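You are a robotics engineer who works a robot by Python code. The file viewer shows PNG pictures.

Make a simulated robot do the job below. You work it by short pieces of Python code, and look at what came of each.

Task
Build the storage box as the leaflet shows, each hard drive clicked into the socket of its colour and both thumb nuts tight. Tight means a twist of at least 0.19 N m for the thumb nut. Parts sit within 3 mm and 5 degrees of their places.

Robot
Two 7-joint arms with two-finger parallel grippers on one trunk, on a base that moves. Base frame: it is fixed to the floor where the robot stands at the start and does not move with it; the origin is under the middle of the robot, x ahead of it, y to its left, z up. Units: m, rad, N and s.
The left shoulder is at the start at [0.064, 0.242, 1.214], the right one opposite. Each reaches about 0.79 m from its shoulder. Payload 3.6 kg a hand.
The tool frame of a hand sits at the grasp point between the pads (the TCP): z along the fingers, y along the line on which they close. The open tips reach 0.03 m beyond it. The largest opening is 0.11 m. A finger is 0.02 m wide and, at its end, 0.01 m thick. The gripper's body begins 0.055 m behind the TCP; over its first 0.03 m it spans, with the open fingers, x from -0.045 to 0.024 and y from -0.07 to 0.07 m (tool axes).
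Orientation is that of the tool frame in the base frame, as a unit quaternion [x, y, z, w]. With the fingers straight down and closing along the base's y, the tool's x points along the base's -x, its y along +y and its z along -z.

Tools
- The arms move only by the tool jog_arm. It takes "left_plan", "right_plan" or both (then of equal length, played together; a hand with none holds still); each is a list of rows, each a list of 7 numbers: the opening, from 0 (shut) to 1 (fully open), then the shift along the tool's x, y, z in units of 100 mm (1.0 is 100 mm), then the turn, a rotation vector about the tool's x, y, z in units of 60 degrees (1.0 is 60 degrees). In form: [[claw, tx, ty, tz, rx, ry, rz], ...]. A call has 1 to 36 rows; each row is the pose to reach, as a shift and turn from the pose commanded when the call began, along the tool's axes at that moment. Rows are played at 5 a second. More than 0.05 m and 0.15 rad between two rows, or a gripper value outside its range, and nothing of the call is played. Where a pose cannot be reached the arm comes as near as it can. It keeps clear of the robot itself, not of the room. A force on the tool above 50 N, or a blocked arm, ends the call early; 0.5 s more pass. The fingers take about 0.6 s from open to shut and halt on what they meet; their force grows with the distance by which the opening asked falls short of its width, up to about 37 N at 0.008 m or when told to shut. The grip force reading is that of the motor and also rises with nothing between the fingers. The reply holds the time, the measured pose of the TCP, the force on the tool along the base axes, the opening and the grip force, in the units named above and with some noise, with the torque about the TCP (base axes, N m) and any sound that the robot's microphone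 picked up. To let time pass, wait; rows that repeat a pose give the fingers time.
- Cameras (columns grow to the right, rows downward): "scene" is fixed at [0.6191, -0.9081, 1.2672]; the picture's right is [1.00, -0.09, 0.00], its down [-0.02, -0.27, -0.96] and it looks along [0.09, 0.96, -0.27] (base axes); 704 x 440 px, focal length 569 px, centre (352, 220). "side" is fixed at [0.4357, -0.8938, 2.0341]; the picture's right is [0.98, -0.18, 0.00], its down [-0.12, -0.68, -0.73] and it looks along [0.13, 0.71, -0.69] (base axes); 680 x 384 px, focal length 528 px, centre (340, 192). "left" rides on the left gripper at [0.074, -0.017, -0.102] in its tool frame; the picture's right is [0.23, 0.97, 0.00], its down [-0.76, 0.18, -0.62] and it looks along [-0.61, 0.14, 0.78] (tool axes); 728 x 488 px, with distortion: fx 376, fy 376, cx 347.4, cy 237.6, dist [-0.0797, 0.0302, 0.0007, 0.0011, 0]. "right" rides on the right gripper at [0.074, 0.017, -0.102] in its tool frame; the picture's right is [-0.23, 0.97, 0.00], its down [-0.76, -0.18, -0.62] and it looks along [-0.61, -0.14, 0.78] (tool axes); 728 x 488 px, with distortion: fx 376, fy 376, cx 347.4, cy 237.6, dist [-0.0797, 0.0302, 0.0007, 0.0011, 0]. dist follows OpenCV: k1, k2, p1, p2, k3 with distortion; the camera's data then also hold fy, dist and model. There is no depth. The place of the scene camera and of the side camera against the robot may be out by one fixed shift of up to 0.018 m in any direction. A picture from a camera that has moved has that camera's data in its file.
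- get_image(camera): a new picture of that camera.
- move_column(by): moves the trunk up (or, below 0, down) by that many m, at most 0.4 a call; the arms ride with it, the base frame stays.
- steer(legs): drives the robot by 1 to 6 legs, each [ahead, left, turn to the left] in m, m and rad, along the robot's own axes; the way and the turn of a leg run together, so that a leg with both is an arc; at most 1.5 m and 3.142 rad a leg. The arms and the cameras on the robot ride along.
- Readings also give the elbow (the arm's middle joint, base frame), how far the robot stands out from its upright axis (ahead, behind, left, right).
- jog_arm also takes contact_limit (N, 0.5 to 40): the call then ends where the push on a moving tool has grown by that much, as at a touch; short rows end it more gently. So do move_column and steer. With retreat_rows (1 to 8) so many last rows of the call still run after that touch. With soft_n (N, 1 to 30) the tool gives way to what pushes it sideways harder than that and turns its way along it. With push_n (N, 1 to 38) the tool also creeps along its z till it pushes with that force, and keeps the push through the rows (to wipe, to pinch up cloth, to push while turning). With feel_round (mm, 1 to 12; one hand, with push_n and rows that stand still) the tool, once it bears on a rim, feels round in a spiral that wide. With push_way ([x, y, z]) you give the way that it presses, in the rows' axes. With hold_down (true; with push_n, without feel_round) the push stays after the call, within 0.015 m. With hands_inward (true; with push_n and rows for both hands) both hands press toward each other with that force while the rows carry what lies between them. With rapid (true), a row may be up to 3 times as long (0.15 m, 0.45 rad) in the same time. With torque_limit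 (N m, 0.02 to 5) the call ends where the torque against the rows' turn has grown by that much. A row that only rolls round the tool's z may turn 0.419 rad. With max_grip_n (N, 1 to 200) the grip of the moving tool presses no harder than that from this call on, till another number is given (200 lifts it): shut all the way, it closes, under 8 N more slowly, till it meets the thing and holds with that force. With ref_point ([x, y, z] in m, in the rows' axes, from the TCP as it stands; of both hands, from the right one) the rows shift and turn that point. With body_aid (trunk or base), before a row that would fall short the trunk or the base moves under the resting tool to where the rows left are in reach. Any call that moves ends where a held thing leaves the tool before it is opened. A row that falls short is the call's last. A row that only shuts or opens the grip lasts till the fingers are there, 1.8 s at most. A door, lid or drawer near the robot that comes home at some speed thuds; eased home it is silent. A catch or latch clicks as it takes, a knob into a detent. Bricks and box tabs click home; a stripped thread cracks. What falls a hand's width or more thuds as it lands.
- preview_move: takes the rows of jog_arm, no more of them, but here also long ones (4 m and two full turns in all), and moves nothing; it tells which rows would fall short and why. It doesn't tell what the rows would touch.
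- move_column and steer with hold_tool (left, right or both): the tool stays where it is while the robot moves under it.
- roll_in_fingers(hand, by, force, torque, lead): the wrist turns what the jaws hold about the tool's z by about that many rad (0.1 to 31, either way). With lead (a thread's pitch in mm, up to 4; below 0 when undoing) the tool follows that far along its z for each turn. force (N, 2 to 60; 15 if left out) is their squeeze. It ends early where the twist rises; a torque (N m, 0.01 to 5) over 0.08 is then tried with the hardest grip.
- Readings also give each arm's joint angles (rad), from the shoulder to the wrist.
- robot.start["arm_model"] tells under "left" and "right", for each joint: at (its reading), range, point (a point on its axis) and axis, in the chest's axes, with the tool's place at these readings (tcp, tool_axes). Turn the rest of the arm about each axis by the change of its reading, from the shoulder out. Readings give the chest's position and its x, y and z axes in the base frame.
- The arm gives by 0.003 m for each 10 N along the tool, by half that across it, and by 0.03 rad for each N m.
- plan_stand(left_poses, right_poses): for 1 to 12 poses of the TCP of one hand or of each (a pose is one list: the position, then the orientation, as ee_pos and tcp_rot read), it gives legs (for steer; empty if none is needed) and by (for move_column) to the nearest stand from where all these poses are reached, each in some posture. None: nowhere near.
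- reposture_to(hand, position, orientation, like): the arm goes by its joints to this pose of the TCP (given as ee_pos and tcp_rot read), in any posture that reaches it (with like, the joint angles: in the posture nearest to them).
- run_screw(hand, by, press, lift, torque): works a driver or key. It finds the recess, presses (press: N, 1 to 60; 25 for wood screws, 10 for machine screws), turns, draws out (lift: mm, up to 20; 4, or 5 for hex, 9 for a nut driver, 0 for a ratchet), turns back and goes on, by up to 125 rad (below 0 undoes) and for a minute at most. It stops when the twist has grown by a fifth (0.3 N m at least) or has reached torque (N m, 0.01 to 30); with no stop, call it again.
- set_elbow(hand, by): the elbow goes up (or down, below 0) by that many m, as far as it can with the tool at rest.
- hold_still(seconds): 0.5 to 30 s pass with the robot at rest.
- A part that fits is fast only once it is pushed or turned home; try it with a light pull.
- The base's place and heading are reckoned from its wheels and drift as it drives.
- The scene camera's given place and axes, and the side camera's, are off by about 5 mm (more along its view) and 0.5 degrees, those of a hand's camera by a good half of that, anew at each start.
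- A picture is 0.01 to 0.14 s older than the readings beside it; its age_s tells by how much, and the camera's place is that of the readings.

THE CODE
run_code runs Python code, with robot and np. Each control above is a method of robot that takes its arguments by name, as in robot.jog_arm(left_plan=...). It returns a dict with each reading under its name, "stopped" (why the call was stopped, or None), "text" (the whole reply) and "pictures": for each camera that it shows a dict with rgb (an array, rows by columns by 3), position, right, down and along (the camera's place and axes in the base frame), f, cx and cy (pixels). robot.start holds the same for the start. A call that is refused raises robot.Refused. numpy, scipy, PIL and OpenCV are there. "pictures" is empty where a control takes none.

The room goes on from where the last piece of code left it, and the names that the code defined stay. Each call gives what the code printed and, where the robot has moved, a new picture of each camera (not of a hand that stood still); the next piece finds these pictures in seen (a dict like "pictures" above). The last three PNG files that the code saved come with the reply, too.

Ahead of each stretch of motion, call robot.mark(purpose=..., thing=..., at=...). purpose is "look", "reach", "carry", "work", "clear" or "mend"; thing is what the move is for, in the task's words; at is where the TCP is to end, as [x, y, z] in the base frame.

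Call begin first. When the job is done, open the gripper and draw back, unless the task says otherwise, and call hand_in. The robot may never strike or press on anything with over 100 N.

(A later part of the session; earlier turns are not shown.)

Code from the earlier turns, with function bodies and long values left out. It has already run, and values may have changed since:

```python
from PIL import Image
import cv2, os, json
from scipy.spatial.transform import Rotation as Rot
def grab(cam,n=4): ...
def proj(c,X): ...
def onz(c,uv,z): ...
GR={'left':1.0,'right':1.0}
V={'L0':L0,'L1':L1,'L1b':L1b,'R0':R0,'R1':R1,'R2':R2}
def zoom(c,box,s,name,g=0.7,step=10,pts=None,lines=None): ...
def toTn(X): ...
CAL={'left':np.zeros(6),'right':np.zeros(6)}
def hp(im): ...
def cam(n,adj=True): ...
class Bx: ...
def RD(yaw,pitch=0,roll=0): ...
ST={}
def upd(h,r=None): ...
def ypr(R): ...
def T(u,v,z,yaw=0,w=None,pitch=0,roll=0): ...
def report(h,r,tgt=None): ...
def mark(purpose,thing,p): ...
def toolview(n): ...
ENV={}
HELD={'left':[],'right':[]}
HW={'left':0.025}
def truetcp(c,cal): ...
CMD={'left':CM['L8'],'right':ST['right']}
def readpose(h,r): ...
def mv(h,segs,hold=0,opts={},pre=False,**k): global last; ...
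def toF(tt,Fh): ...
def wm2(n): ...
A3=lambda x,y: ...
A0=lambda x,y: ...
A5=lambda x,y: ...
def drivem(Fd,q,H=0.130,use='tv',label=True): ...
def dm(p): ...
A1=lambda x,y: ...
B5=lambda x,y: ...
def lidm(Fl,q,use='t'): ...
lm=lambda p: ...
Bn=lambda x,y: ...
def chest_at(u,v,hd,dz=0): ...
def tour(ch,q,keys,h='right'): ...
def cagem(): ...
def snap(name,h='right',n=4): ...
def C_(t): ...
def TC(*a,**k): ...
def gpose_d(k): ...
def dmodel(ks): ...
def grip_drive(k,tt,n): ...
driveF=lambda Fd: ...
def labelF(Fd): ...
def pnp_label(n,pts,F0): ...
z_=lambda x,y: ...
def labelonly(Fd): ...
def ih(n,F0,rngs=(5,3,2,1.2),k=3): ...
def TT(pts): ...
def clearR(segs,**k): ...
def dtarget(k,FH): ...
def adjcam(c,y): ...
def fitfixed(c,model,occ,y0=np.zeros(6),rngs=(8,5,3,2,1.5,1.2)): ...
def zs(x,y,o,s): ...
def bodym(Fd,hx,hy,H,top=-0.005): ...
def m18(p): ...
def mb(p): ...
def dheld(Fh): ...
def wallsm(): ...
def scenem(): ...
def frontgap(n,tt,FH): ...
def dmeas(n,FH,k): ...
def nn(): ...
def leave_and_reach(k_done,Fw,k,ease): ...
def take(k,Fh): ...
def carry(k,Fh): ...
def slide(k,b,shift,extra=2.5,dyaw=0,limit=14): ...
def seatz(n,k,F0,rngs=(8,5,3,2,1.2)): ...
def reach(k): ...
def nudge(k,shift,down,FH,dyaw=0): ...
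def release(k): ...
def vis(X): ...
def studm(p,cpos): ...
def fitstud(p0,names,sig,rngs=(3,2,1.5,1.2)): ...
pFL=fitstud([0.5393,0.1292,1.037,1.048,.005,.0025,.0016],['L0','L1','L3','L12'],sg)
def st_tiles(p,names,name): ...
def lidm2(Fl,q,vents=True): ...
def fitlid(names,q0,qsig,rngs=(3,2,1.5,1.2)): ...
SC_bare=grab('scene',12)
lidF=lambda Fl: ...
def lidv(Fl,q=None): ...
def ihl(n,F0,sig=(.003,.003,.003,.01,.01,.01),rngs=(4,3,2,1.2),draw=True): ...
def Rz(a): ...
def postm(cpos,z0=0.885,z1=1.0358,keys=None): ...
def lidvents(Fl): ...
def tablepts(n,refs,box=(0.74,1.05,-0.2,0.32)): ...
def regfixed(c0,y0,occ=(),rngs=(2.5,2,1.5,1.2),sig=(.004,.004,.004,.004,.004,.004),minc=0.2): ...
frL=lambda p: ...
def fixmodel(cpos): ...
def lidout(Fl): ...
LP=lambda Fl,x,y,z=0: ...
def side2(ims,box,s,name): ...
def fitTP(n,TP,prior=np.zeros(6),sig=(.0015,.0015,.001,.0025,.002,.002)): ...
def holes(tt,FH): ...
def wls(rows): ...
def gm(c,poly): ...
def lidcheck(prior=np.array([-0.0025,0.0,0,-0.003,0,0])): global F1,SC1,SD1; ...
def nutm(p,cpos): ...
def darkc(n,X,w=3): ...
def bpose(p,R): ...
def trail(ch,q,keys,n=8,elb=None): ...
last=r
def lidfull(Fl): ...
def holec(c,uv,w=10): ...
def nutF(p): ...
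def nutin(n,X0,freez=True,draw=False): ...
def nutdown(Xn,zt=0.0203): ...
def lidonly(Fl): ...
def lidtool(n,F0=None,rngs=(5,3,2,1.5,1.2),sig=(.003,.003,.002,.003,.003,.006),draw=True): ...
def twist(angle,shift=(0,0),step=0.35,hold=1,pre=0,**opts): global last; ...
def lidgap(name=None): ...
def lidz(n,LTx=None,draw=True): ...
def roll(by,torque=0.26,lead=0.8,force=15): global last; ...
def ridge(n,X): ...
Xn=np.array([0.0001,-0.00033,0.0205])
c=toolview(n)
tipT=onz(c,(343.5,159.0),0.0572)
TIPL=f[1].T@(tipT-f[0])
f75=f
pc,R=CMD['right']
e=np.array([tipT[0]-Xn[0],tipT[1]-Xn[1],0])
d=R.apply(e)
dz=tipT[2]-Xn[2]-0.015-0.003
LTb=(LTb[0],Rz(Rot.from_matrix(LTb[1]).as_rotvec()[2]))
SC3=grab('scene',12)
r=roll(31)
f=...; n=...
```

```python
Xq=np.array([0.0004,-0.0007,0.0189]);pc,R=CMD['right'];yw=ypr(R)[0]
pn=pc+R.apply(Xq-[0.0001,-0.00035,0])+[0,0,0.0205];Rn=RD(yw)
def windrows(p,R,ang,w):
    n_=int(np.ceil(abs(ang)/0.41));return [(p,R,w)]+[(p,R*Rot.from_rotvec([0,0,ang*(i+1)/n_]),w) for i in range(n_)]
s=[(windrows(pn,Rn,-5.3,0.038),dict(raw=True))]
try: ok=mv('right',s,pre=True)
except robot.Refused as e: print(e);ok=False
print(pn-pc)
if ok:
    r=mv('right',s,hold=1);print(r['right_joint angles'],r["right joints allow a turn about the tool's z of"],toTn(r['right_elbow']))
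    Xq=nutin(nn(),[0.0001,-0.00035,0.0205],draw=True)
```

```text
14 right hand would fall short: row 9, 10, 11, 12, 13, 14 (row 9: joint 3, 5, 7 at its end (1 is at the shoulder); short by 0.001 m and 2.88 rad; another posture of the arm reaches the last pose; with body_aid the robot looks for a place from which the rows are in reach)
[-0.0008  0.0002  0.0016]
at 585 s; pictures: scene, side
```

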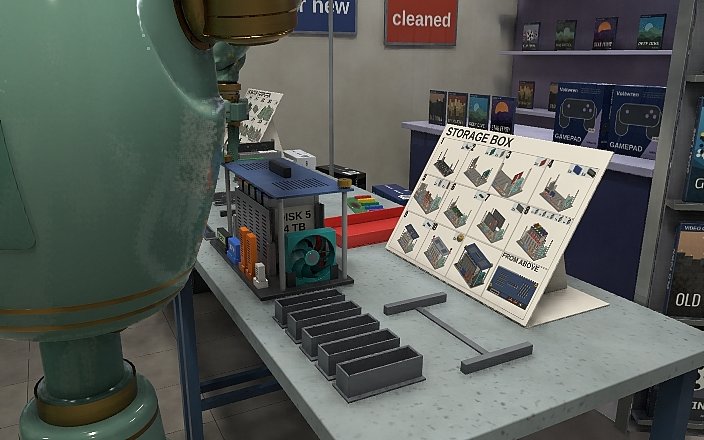

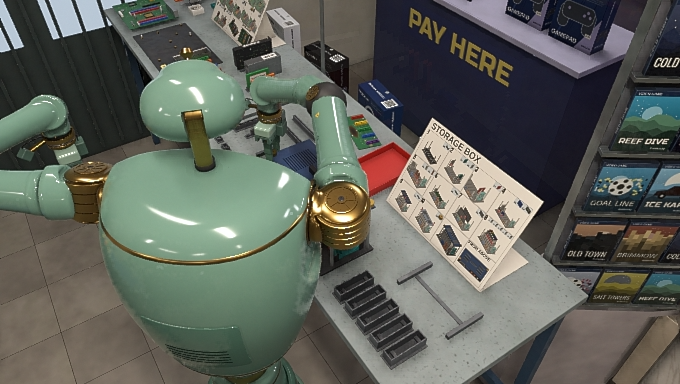

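```python
def unwrapped(pts):
    p0,R0=CMD['right'];rows=[];prev=np.zeros(3)
    for p,R,w in pts:
        v=(R0.inv()*R).as_rotvec();a=np.linalg.norm(v)
        if a>1e-6:
            v2=v-2*np.pi*v/a
            if np.linalg.norm(v2-prev)<np.linalg.norm(v-prev): v=v2
        prev=v;rows.append([min(1,w/0.11)]+[float(t) for t in R0.inv().apply(p-p0)*10]+[float(t) for t in v/(np.pi/3)])
    return rows
def play(pts,hold=1,pre=False,**opts):
    global last
    h='right';rows=unwrapped(pts);rows+=[rows[-1]]*hold
    if pre: t=robot.preview_move(right_plan=rows)['text'];print(len(rows),t);return 'every row is in reach' in t
    r=robot.jog_arm(right_plan=rows,**opts);last=r;upd(h,r);report(h,r,pts[-1]);GR[h]=rows[-1][0]
    CMD[h]=pts[-1][:2] if r['stopped'] is None else readpose(h,r);print('  ',r['right_joint angles'],r["right joints allow a turn about the tool's z of"],toTn(r['right_elbow']).round(3),'heard' in r['text']);return r
P_=windrows(pn,Rn,-5.3,0.038)
try: ok=play(P_,pre=True)
except robot.Refused as e: print(e);ok=False
if ok:
    r=play(P_);Xq=nutin(nn(),[0.0001,-0.00035,0.0205],draw=True)
```

```text
15 every row is in reach
t=588.2 right p=[ 541.1  126.9 1079.2] ypr=[-109.16   -0.1    -0.16] F=[0.4 0.4 0.8] M=[-0.    0.02  0.  ] w=0.0378 gf=0.1 stopped=None
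   miss mm=[-0.32  0.63  1.33] mrad=[-2.6 -2.   9.2] ee-cam=[-0.8  0.3 -2. ]
   [1.415, -0.061, -1.428, 0.906, 1.93, -1.909, -1.953] [5.411, -1.047] [ 0.583 -0.161  1.275] False
R79 nut top in hand [ 0.82 -0.01 19.28] by hole at given z [ 0.16 -0.19 20.5 ]
at 588 s; pictures: scene, right, side, a.png
```

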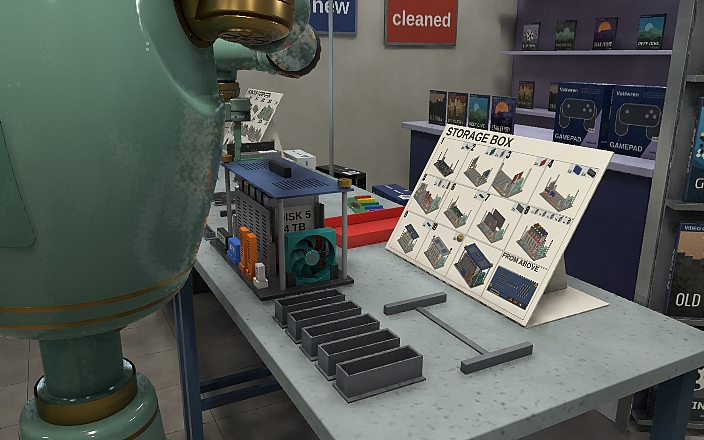

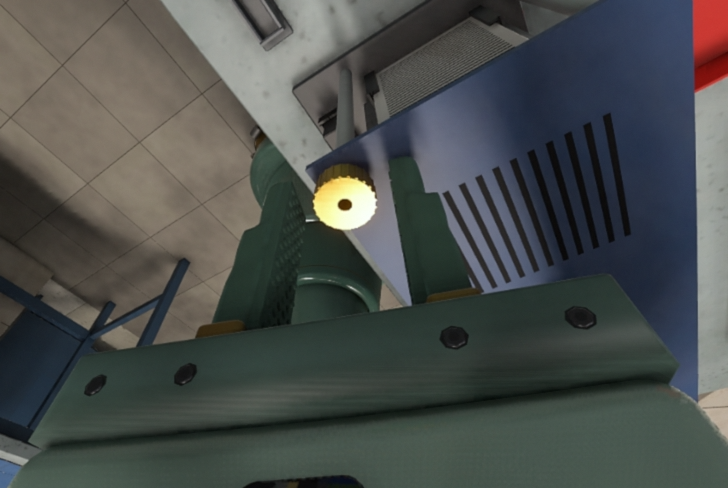

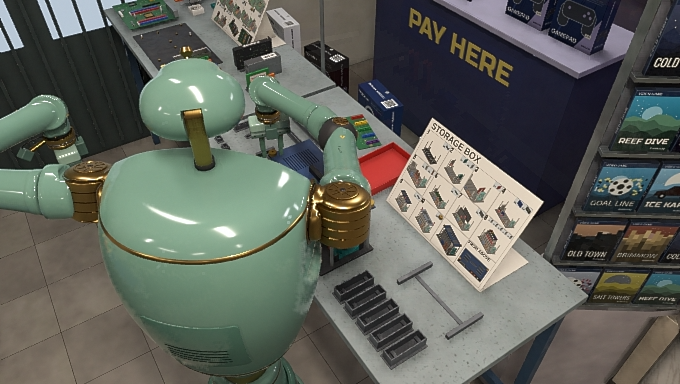

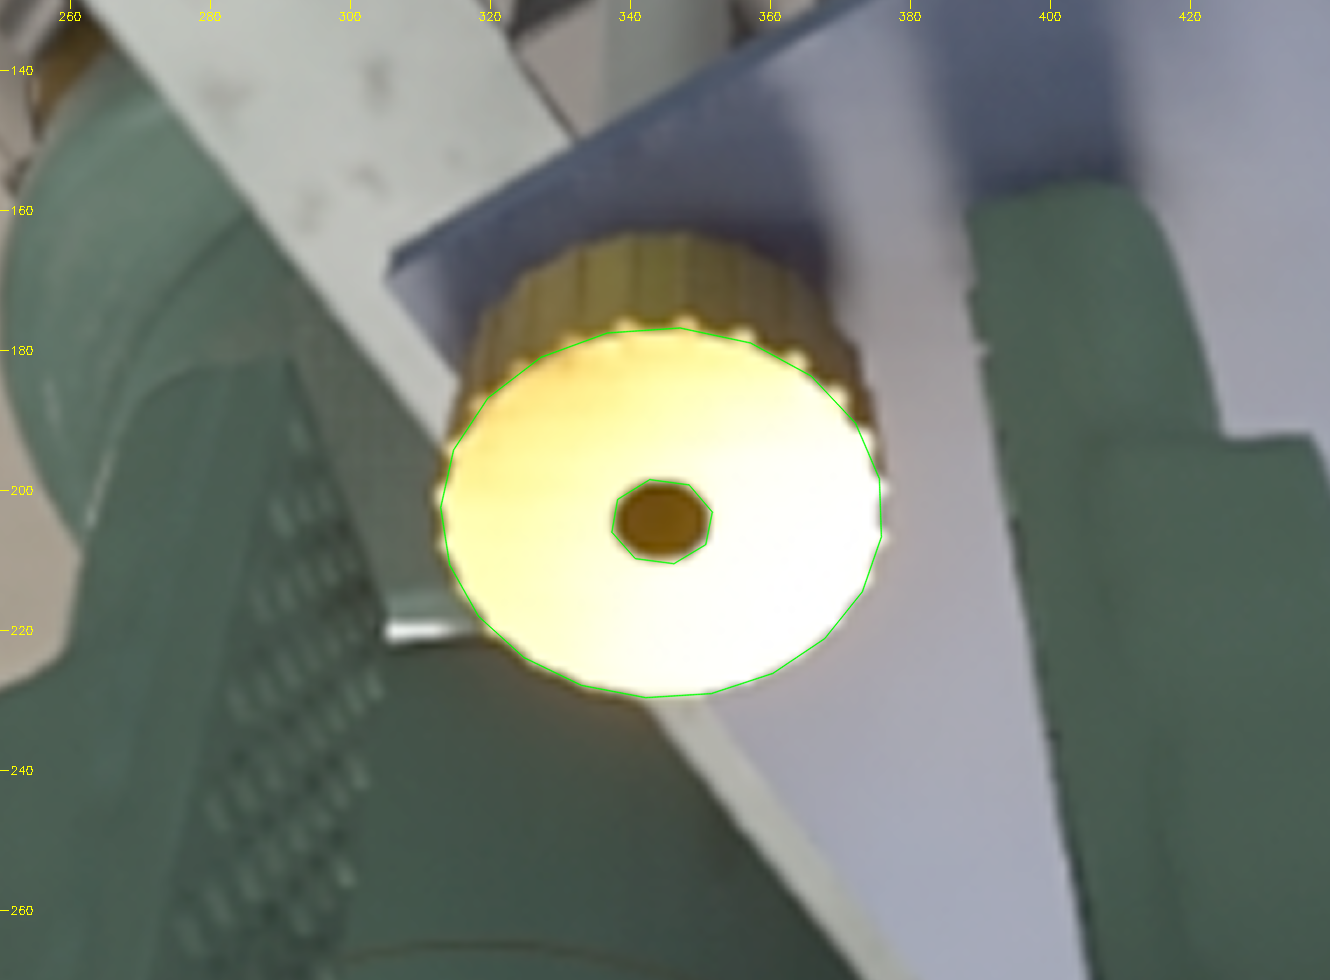

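```python
def stroke(ang=4.4):
    p,R=CMD['right'];y0=ST['right'][1]
    r=play([(p,R,0.020)],hold=0)
    r=play(windrows(p,R,ang,0.020)[1:],hold=0,torque_limit=0.11);print('  moment',r['right_moment']);return r
def back(ang=4.4,dz=0.0005):
    p,R=CMD['right'];r=play([(p,R,0.034)],hold=0);return play(windrows(p-[0,0,dz],R,-ang,0.034),hold=0)
for i in range(3):
    r=stroke()
    if r['stopped'] or 'heard' in r['text']: break
    n=nn();snap(n,n=4);nutin(n,[0.0001,-0.00035,0.0200])
    r=back()
n=nn();snap(n,n=6);Xq=nutin(n,[0.0001,-0.00035,0.0200]);f=lidz(n,draw=True);print('stud base in tool',(f[0]+f[1]@(TIPL*[1,1,0]))*1e3)
```

```text
t=588.8 right p=[ 541.3  127.3 1079.4] ypr=[-109.23   -0.13   -0.19] F=[ 1.3 -0.2  0.6] M=[-0.02  0.03 -0.02] w=0.0239 gf=15.1 stopped=None
   miss mm=[-0.07  1.03  1.56] mrad=[-3.3 -2.3  8.1] ee-cam=[-0.8  0.2 -1.9]
   ['left_mean force: [0.28, -0.06, -0.31]', 'right_mean force: [0.28, -0.13, 0.08]']
   [1.417, -0.063, -1.428, 0.902, 1.93, -1.909, -1.955] [5.411, -1.047] [ 0.581 -0.159  1.277] False
t=591.7 right p=[ 541.7  129.  1077.4] ypr=[-1.64 -0.11 -0.05] F=[-1.5  1.1  0.2] M=[0.07 0.01 0.03] w=0.0236 gf=14.9 stopped=None
   miss mm=[ 0.33  2.71 -0.42] mrad=[ 0.8 -2.   2.6] ee-cam=[-1.4 -1.7 -0.5]
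   [1.679, -0.099, -2.002, 0.904, 2.34, -1.511, 2.265] [0.873, -5.411] [ 0.576 -0.147  1.341] False
  moment [0.06, 0.04, 0.03]
R80 nut top in hand [-0.54 -0.42 21.06] by hole at given z [ 0.22 -0.26 20.  ]
t=592.2 right p=[ 543.1  128.3 1079. ] ypr=[-1.65 -0.11  0.05] F=[-0.3 -0.4  0.3] M=[-0.02 -0.03 -0.01] w=0.0338 gf=0.2 stopped=None
   miss mm=[1.73 2.03 1.1 ] mrad=[-0.9 -1.8  2.4] ee-cam=[-0.7 -0.9 -0.2]
   ['left_mean force: [-0.2, -0.03, -0.15]', 'right_mean force: [-1.12, -0.1, -1.05]']
   [1.679, -0.099, -2.002, 0.902, 2.34, -1.513, 2.264] [0.873, -5.411] [ 0.578 -0.149  1.344] False
t=595.0 right p=[ 541.2  127.9 1079. ] ypr=[-109.24    0.12   -0.06] F=[ 0.6  0.5 -0.5] M=[0.02 0.02 0.  ] w=0.0338 gf=0.1 stopped=None
   miss mm=[-0.23  1.58  1.67] mrad=[ 1.7 -1.8  7.8] ee-cam=[ 1.1 -0.5 -0.7]
   [1.407, -0.058, -1.412, 0.913, 1.916, -1.915, -1.95] [5.411, -1.047] [ 0.581 -0.159  1.275] False
t=596.2 right p=[ 542.3  127.5 1078.5] ypr=[-109.3     0.09    0.01] F=[-2.5 -0.1  0.6] M=[0.02 0.03 0.01] w=0.024 gf=16.7 stopped=None
   miss mm=[0.88 1.16 1.13] mrad=[ 1.6 -0.3  6.8] ee-cam=[-0.1 -0.6 -1.3]
   ['left_mean force: [0.15, 0.15, -0.18]', 'right_mean force: [-0.61, -0.64, 0.34]']
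   [1.407, -0.059, -1.412, 0.908, 1.916, -1.913, -1.953] [5.411, -1.047] [ 0.582 -0.16   1.274] False
t=598.8 right p=[ 541.5  127.2 1077.9] ypr=[-1.53  0.13  0.12] F=[-2.2 -0.7  0.6] M=[ 0.05 -0.    0.04] w=0.024 gf=16.5 stopped=None
   miss mm=[0.07 0.88 0.51] mrad=[-2.   2.4  4.6] ee-cam=[ 0.9  0.  -2.2]
   [1.684, -0.099, -2.009, 0.906, 2.349, -1.508, 2.258] [0.873, -5.411] [ 0.578 -0.149  1.344] False
  moment [0.05, 0.02, 0.04]
R81 nut top in hand [-0.12 -0.33 20.72] by hole at given z [ 0.38 -0.25 20.  ]
t=599.6 right p=[ 543.1  127.2 1078.3] ypr=[-1.64 -0.28  0.2 ] F=[ 0.4 -0.4 -0.3] M=[0.03 0.02 0.01] w=0.0341 gf=0.0 stopped=None
   miss mm=[1.68 0.93 0.97] mrad=[-3.7 -4.8  2.7] ee-cam=[-1.3 -0.3 -1.4]
   ['left_mean force: [-0.25, 0.08, 0.07]', 'right_mean force: [-1.1, -0.36, -0.06]']
   [1.684, -0.105, -2.011, 0.899, 2.351, -1.517, 2.264] [0.873, -5.411] [ 0.577 -0.149  1.342] False
t=602.3 right p=[ 542.5  126.6 1078.2] ypr=[-109.24   -0.03   -0.25] F=[-0.3 -0.7  0.3] M=[-0.01 -0.01  0.01] w=0.0341 gf=0.0 stopped=None
   miss mm=[1.11 0.3  1.31] mrad=[-2.  -3.9  7.8] ee-cam=[ 0.3 -0.3 -1.6]
   [1.412, -0.059, -1.429, 0.904, 1.925, -1.902, -1.958] [5.411, -1.047] [ 0.583 -0.157  1.278] False
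t=603.0 right p=[ 541.9  127.9 1077.7] ypr=[-109.45   -0.11   -0.04] F=[-2.7  0.8 -1.1] M=[-0.03 -0.04  0.04] w=0.0237 gf=15.3 stopped=None
   miss mm=[0.46 1.64 0.88] mrad=[-2.1 -0.   4.2] ee-cam=[-0.2 -0.4 -0.8]
   ['left_mean force: [0.06, 0.09, 0.04]', 'right_mean force: [-1.12, -0.81, -0.31]']
   [1.412, -0.061, -1.429, 0.901, 1.925, -1.902, -1.957] [5.411, -1.047] [ 0.581 -0.159  1.279] False
t=605.8 right p=[ 541.6  127.2 1077.5] ypr=[-1.8   0.09 -0.17] F=[-2.8 -0.4  0.1] M=[0.05 0.02 0.06] w=0.0237 gf=14.4 stopped=None
   miss mm=[0.25 0.95 0.68] mrad=[ 3.   1.5 -0.2] ee-cam=[-0.6 -0.7 -1. ]
   [1.682, -0.096, -2.002, 0.909, 2.342, -1.508, 2.271] [0.873, -5.411] [ 0.578 -0.148  1.343] False
  moment [0.04, 0.04, 0.06]
R82 nut top in hand [-0.36 -0.37 20.72] by hole at given z [ 0.16 -0.26 20.  ]
t=607.0 right p=[ 542.6  126.5 1077.5] ypr=[-1.54  0.12 -0.02] F=[ 0.5  0.6 -0.8] M=[-0.03  0.03 -0.01] w=0.0336 gf=0.1 stopped=None
   miss mm=[1.24 0.19 0.69] mrad=[0.4 2.  4.4] ee-cam=[-1.3 -0.3 -1.1]
   ['left_mean force: [0.09, 0.05, 0.18]', 'right_mean force: [-0.44, 0.01, -0.5]']
   [1.682, -0.094, -2.002, 0.911, 2.34, -1.51, 2.262] [0.873, -5.411] [ 0.579 -0.15   1.34 ] False
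t=610.0 right p=[ 540.5  127.4 1077.7] ypr=[-109.25    0.22   -0.08] F=[ 0.1  0.2 -0.5] M=[-0.    0.02 -0.02] w=0.0336 gf=0.0 stopped=None
   miss mm=[-0.88  1.07  1.34] mrad=[ 3.2 -2.6  7.7] ee-cam=[-0.3 -0.3 -1.9]
   [1.403, -0.056, -1.415, 0.922, 1.908, -1.906, -1.948] [5.411, -1.047] [ 0.585 -0.16   1.276] False
R83 nut top in hand [ 1.63  0.14 19.29] by hole at given z [ 1.3   0.04 20.  ]
fit [-0.24 -1.4  -1.41  1.95 -6.41  2.81] 
  sd [0.04 0.05 0.13 0.6  1.1  0.53] n 738 mad px 0.29
stud base in tool [ 1.4677 -0.2947 35.7955]
at 610 s; pictures: scene, right, side, a.png
```

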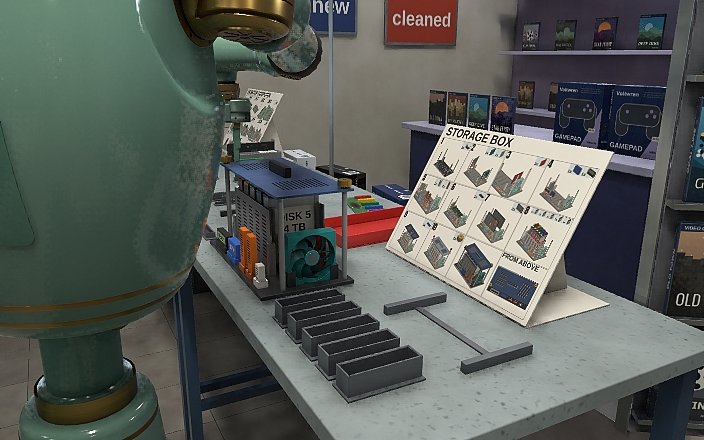

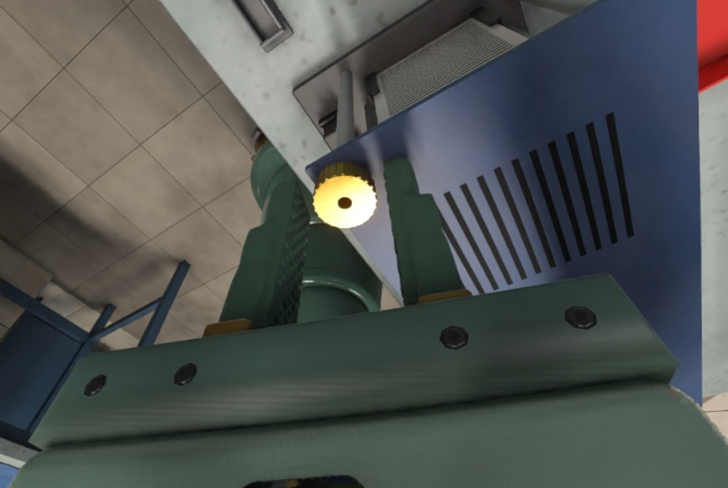

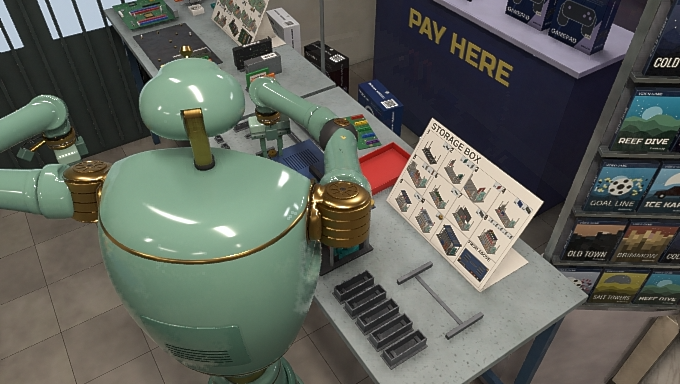

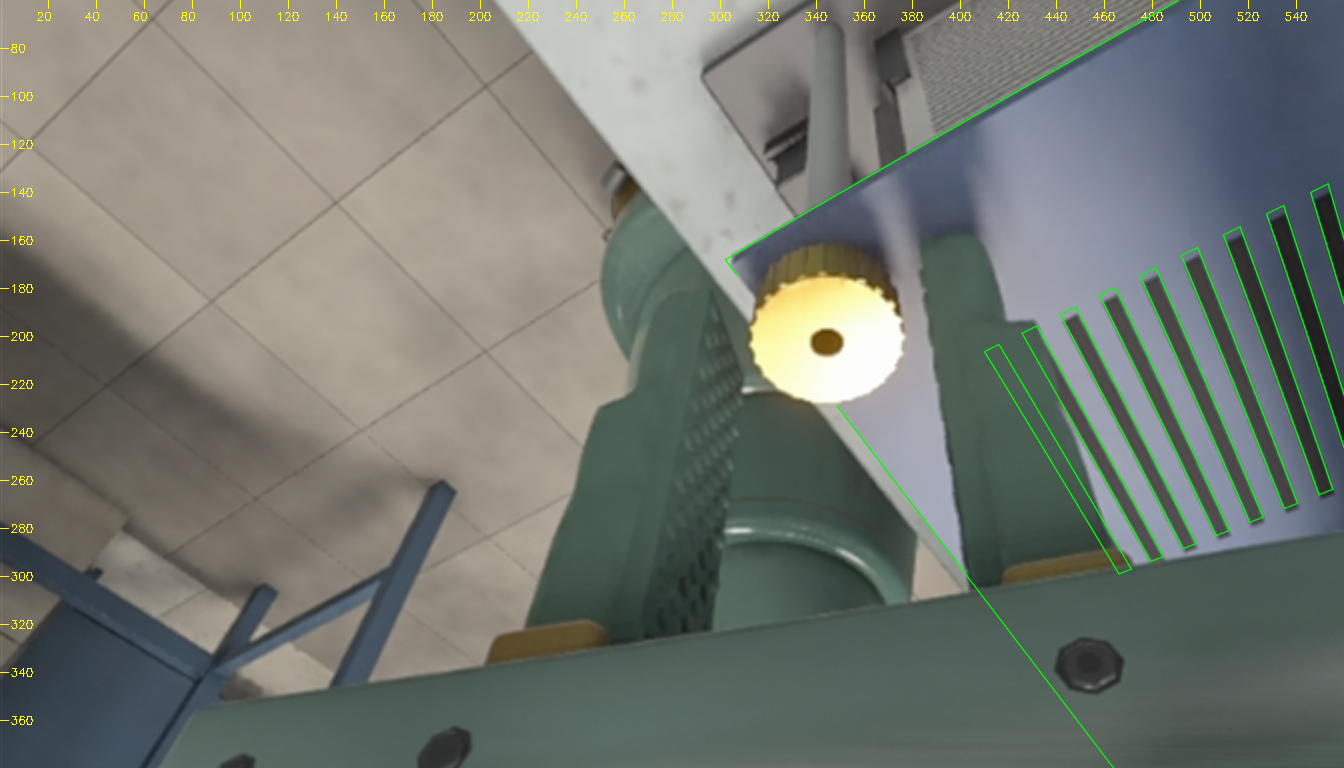

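```python
p,R=CMD['right'];r=play([(p+R.apply([0.0006,0.0001,0]),R,0.020)],hold=0)
r=roll(8)
n=nn();snap(n,n=6);Xq=nutin(n,[0.0001,-0.00035,0.0200]);f=lidz(n,draw=False);print('stud base in tool',(f[0]+f[1]@(TIPL*[1,1,0]))*1e3)
zoom(V[n],(280,130,410,250),8,'c.png')
```

```text
t=610.8 right p=[ 540.8  127.1 1077.3] ypr=[-109.3     0.29   -0.14] F=[-0.8 -1.2 -0.5] M=[-0.01 -0.03 -0.04] w=0.0242 gf=16.5 stopped=None
   miss mm=[-0.93  0.27  0.93] mrad=[ 4.  -4.   6.7] ee-cam=[-0.2  0.3 -1.3]
   [1.403, -0.058, -1.415, 0.915, 1.909, -1.908, -1.95] [5.411, -1.047] [ 0.585 -0.16   1.276] False
t=637.5 right p=[ 541.6  127.7 1077.5] ypr=[61.22 -0.12  0.31] F=[ 0.7 -0.2  0.5] M=[-0.01  0.01  0.01] w=0.0383 gf=0.1 stopped=the twist at the wrist rose to the torque asked for
   ['left_mean force: [0.04, 0.18, 0.09]', 'right_mean force: [-0.01, 0.32, -0.2]', 'fingers rolled: 6.336', 'strokes: 4', 'stopped: the twist at the wrist rose to the torque asked for']
  dz 0.17
time_s: 637.5
right_ee_pos: [0.4479, 0.3292, 1.0761]
right_tcp_rot: [-0.67, 0.742, -0.001, 0.003]
right_wrist_force: [0.7, 0.1, 0.5]
right_mean force: [-0.01, 0.32, -0.2]
right_moment: [-0.01, 0.01, 0.01]
right_width: 0.0383
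right_gripper_force: 0.1
right_joint angles: [1.454, -0.059, -1.518, 0.902, 1.981, -1.84, 1.33]
right_elbow: [0.5986, 0.0854, 1.2869]
fingers rolled: 6.336
strokes: 4
stopped: the twist at the wrist rose to the torque asked for
R84 nut top in hand [ 0.22 -0.67 21.79] by hole at given z [ 1.38 -0.33 20.  ]
fit [ 1.76 -0.65 -0.02 -6.83  2.57  1.87] 
  sd [0.05 0.11 0.14 1.   1.05 0.81] n 813 mad px 0.33
stud base in tool [ 0.7455 -0.4503 35.7024]
at 638 s; pictures: scene, right, side, c.png
```

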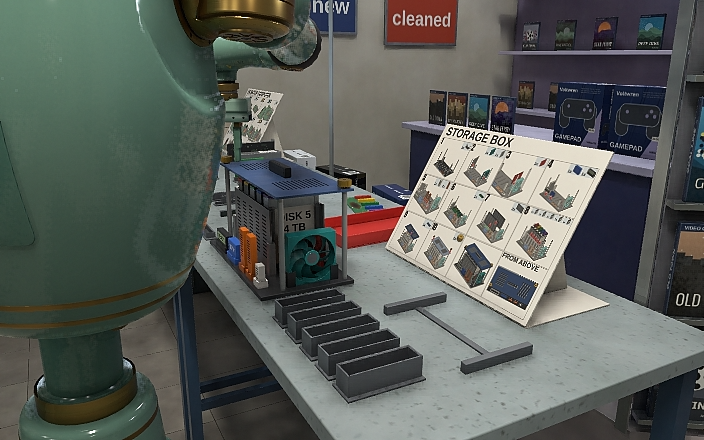

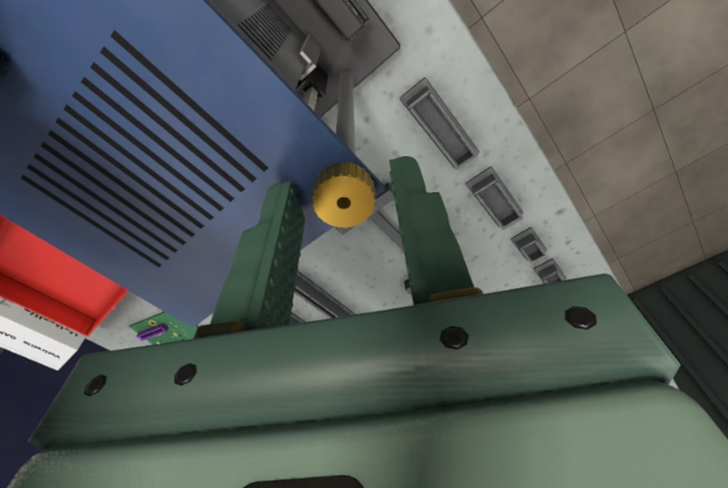

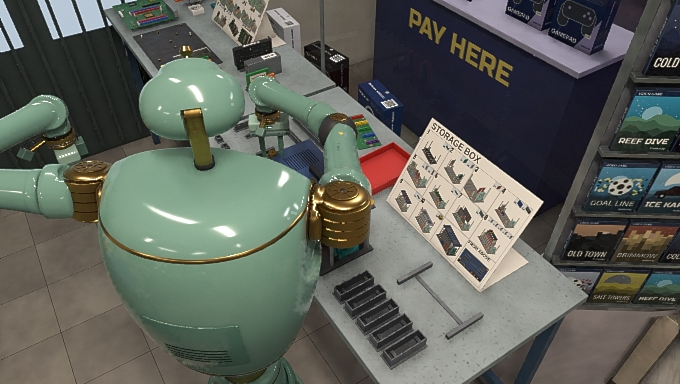

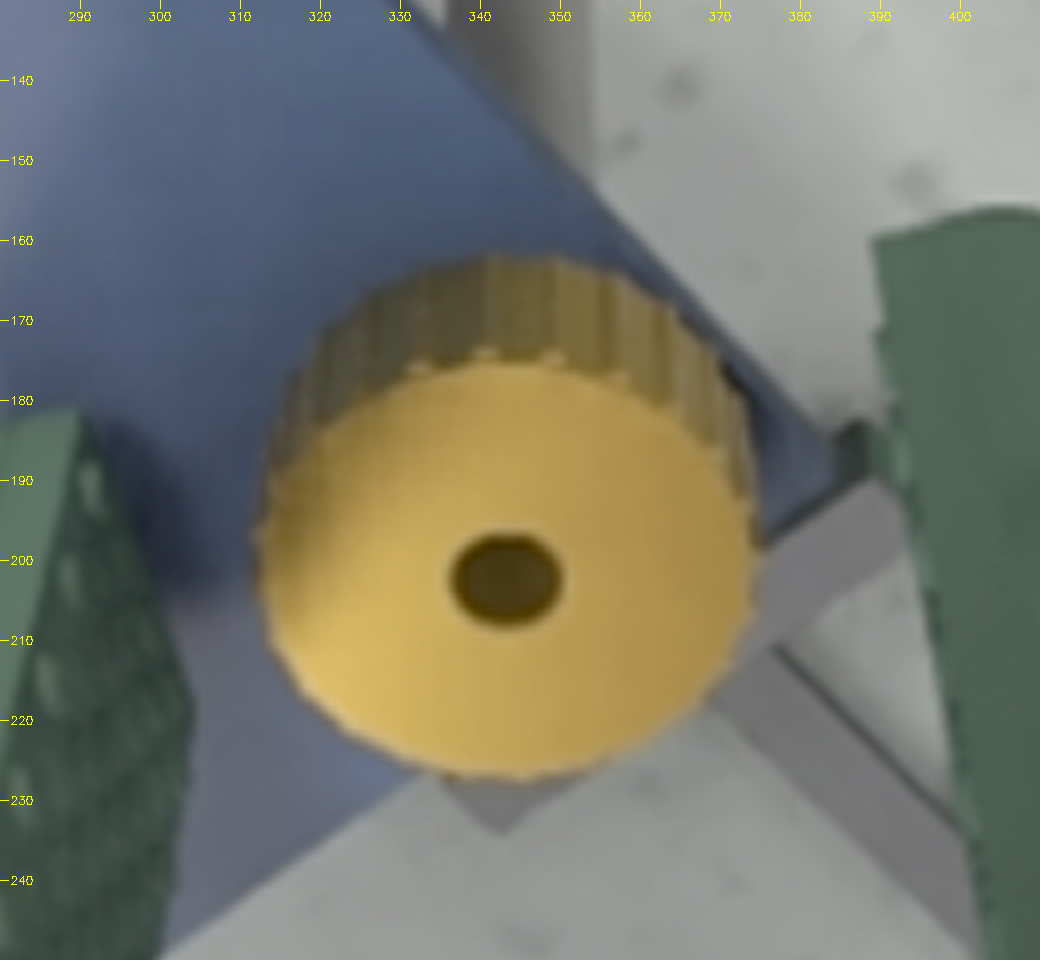

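```python
Xq=np.array([0.0007,-0.0005,0.0210]);a0=ridge('R84',Xq);print(a0)
r=mv('right',[0.0],hold=1);print(r['right_moment']);y0=ypr(ST['right'][1])[0]
r=twist(0.15,step=0.015,hold=0,torque_limit=0.24);print(r['right_moment'],'turned',np.radians(y0-ypr(ST['right'][1])[0]),'heard' in r['text'])
n=nn();snap(n,n=8);c=toolview(n);X2=onz(c,holec(c,proj(c,Xq))[0],0.0210);print(X2*1e3,ridge(n,X2))
```

```text
(np.float64(-0.1041687903112606), np.float64(0.12553759309367196), np.float64(34.25287913228829))
t=638.5 right p=[ 541.5  127.2 1077.2] ypr=[61.28 -0.08  0.36] F=[-0.2 -1.7  0. ] M=[-0.09 -0.09  0.05] w=0.0234 gf=37.3 stopped=None
   miss mm=[ 0.25 -0.63  0.44] mrad=[-1.1 -0.5  1. ] ee-cam=[-0.5  0.3 -1.4]
   ['left_mean force: [-0.07, -0.12, -0.01]', 'right_mean force: [0.32, -0.71, 0.35]']
[-0.05, -0.12, 0.05]
t=639.5 right p=[ 541.5  128.3 1077.3] ypr=[59.95  0.05  0.37] F=[-1.1 -2.   1.3] M=[-0.08 -0.13 -0.01] w=0.0234 gf=37.2 stopped=stopped in row 3 (right hand): the torque grew by the amount asked; the commanded pose is now the measured one
   ['stopped in row 3 (right hand): the torque grew by the amount asked; the commanded pose is now the measured one']
  dz 0.14 [1.745, -4.363] ['robot x, y, heading: [0.3092, -0.1858, 1.257]', 'stands out: [0.585, 0.327, 0.616, 0.298]', 'chest position: [0.314, -0.1665, 1.3361]', 'chest axes: [[0.3082, 0.9502, -0.0469], [-0.9512, 0.3086, -0.0001], [0.0143, 0.0446, 0.9989]]', 'stopped in row 3 (right hand): the torque grew by the amount asked; the commanded pose is now the measured one']
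[-0.02, -0.15, -0.01] turned 0.023180804084209652 False
[ 0.2884 -0.5082 21.    ] (np.float64(-0.07476512689059395), np.float64(0.07392821768351077), np.float64(24.712330430182604))
at 640 s; pictures: scene, right, side
```

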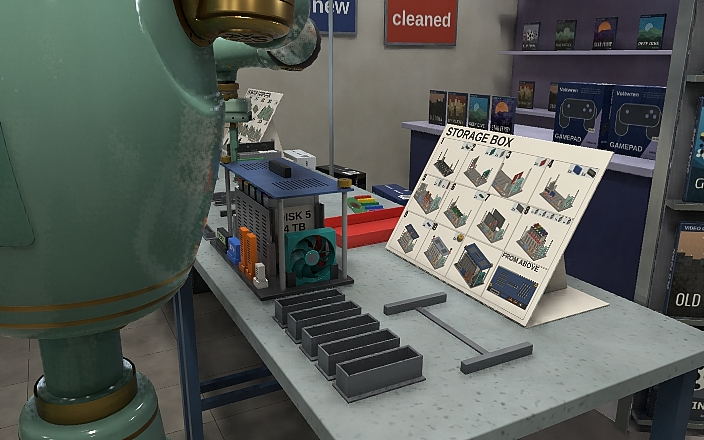

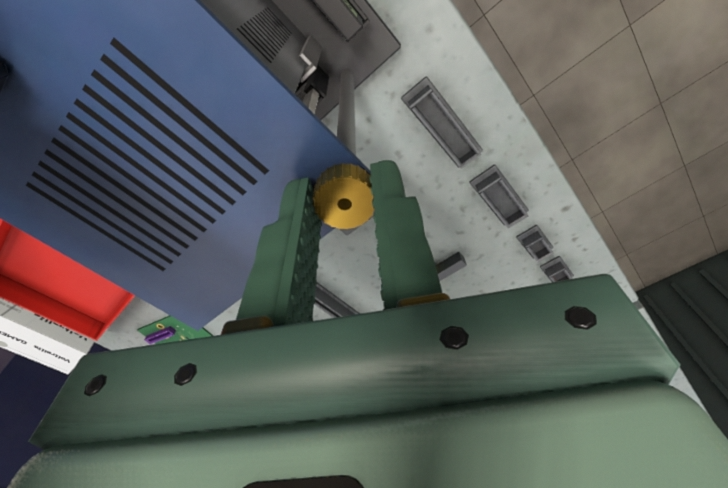

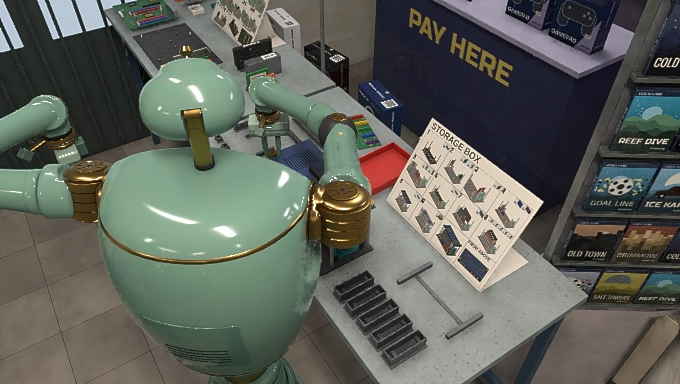

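```python
HELD['right']=[];HW['right']=0;ENV['nutFL']=[Bx(np.r_[pFL[:2],1.0463],[.012,.012,.0075],np.eye(3),'','')]
pc,R=CMD['right'];end=T(0.455,0.02,1.21,15,0.08);mark('clear','thumb nut',end[0])
r=mv('right',[0.046],hold=1)
sE=[[(pc+[0,0,0.035],R,.046),T(0.515,0.10,1.165,45,.06),end]]
cl=clearR(sE,top=4);ok=mv('right',sE,pre=True,vmax=0.035)
if ok and r['right_width']>0.04:
    r=mv('right',sE,vmax=0.035,hold=1);print('heard' in r['text'])
    n=nn();snap(n,n=8);zoom(V[n],(0,0,728,380),1.9,'a.png',g=0.7,step=0)
    SC4=grab('scene',12);zoom(SC4,(200,135,380,310),6,'b.png',g=0.6,step=0)
```

```text
t=640.3 right p=[ 542.   128.7 1077.8] ypr=[60.11  0.01  0.33] F=[-0.5 -0.7 -0.2] M=[0.02 0.   0.  ] w=0.0464 gf=0.2 stopped=None
   miss mm=[0.77 0.74 1.21] mrad=[0.9 0.3 2.8] ee-cam=[-1.4 -0.7 -2. ]
   ['left_mean force: [0.06, -0.25, -0.03]', 'right_mean force: [0.07, -0.3, 0.67]']
clearance: [(('tip', 'nutFL'), np.float64(5.4), 0), (('tip', 'lidS'), np.float64(9.2), 0), (('tip', 'posts'), np.float64(18.8), 0), (('finger', 'nutFL'), np.float64(22.5), 0)]
10 every row is in reach
t=643.1 right p=[ 457.3   18.1 1209.8] ypr=[15.15 -0.02 -0.1 ] F=[-0.3 -0.2 -0.8] M=[-0.   -0.01 -0.02] w=0.0797 gf=0.0 stopped=None
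   miss mm=[ 2.29 -1.91 -0.21] mrad=[1.8 0.2 2.6] ee-cam=[ 0.  -0.6 -0.5]
False
at 643 s; pictures: scene, right, side, a.png, b.png
```

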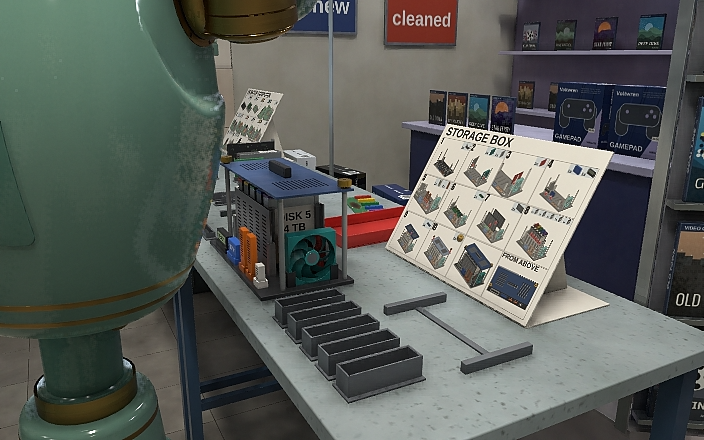

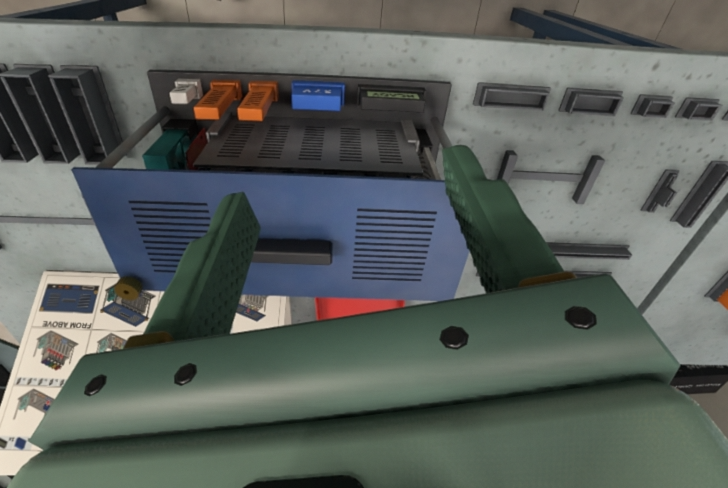

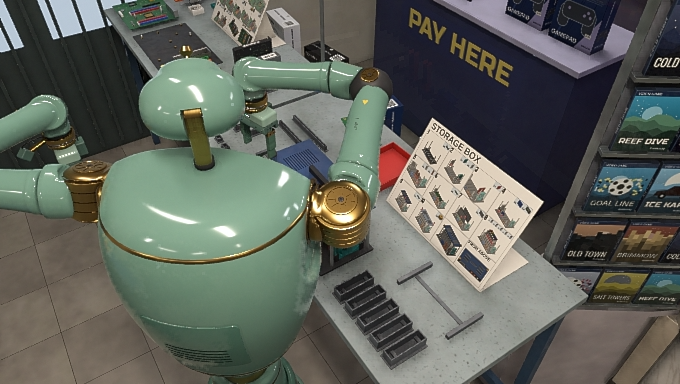

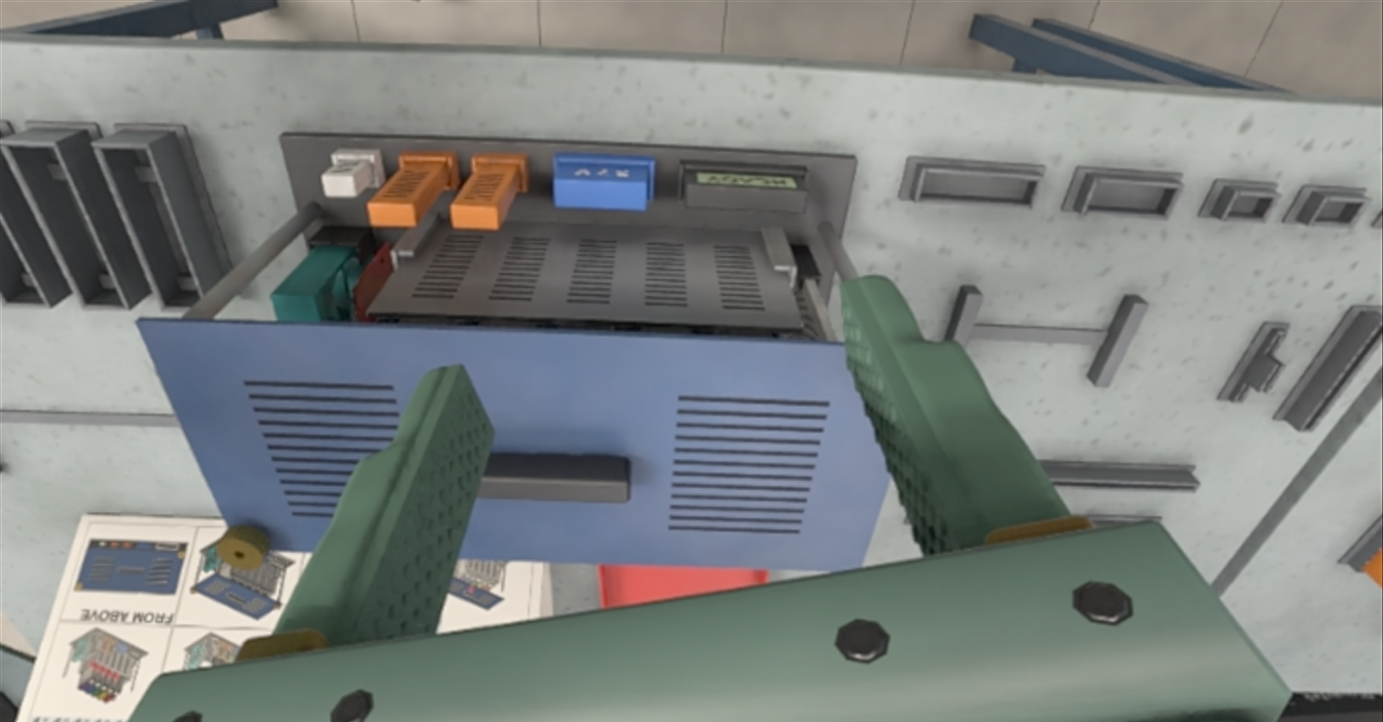

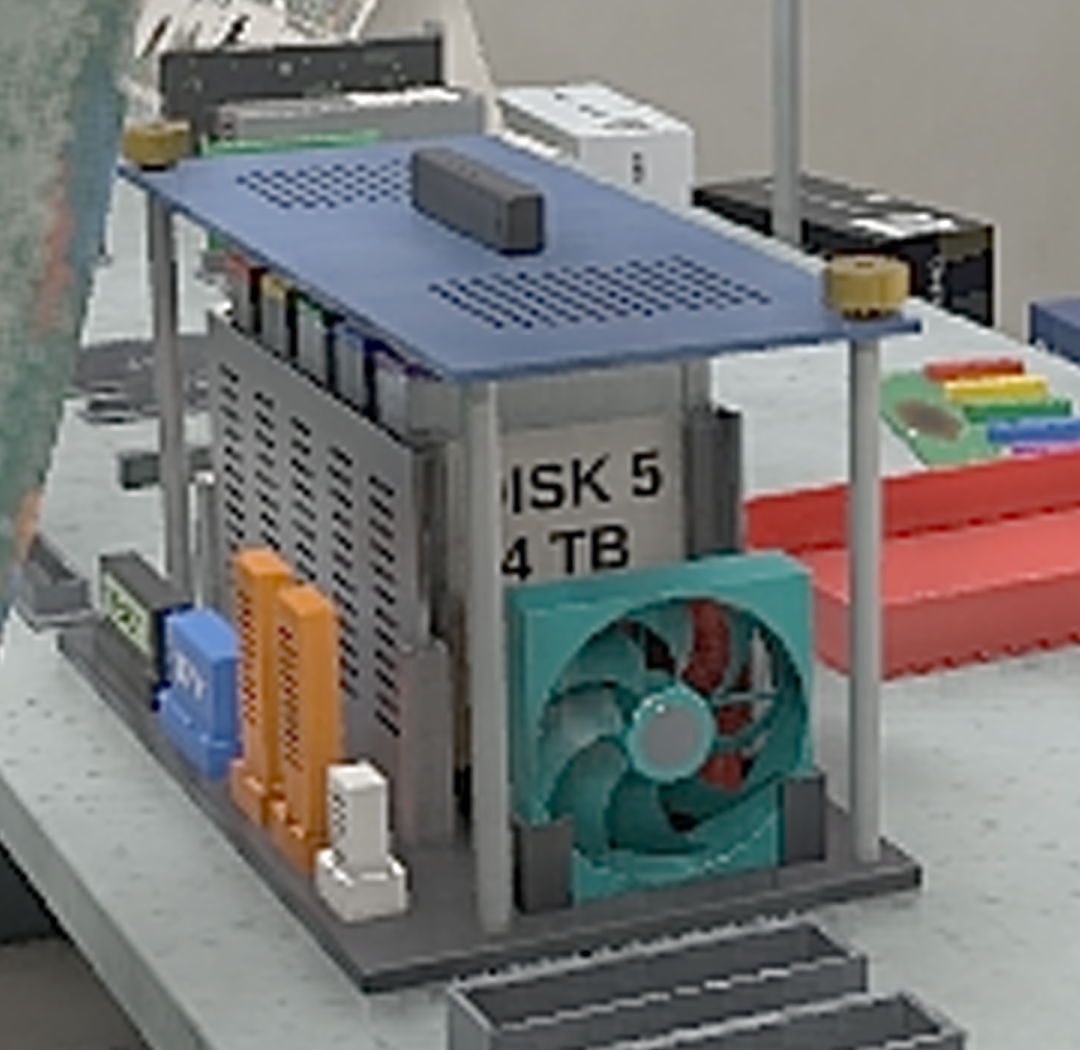

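```python
def shiftof(a,b,box):
    x0,y0,x1,y1=box;A=hp(a['rgb'])[y0:y1,x0:x1];B=hp(b['rgb'])[y0:y1,x0:x1];Wm=np.eye(2,3,dtype=np.float32)
    cc,Wm=cv2.findTransformECC(A,B,Wm,cv2.MOTION_TRANSLATION,(3,100,1e-5),None,1);return round(cc,2),Wm[:,2].round(2)
for nm,box in dict(purple_label=(284,205,312,232),front_wall=(236,196,270,228),fan=(287,235,334,280),modules=(228,226,268,288),leaflet=(420,150,560,290),tray=(350,205,395,248),spare_board=(349,194,385,212)).items():
    print(nm,shiftof(SC_bare,SC4,box))
Image.fromarray(np.hstack([zoom(c,(232,172,292,215),11,None,g=0.55,step=5) for c in(SC_bare,SC4)])).save('a.png')
print(last['left_width'],last['right_width'],last['left_wrist_force'],last['right_wrist_force'])
```

```text
purple_label (0.98, array([-0.01, -0.02], dtype=float32))
front_wall (0.77, array([-0.09,  1.55], dtype=float32))
fan (0.93, array([0.06, 0.1 ], dtype=float32))
modules (0.98, array([-0.02, -0.06], dtype=float32))
leaflet (1.0, array([ 0.01, -0.02], dtype=float32))
tray (1.0, array([ 0.06, -0.06], dtype=float32))
spare_board (0.99, array([0.09, 0.02], dtype=float32))
0.0316 0.0797 [0.0, -0.5, 0.8] [-0.2, -0.3, -0.8]
at 643 s; pictures: a.png
```

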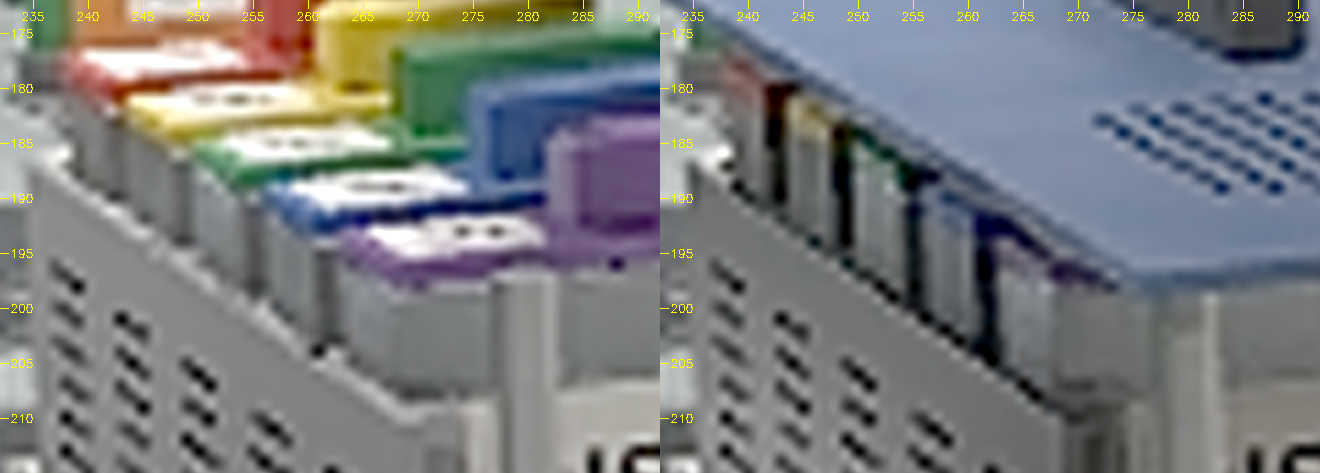

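Request:
hand_in()

```text
Handed in.
```

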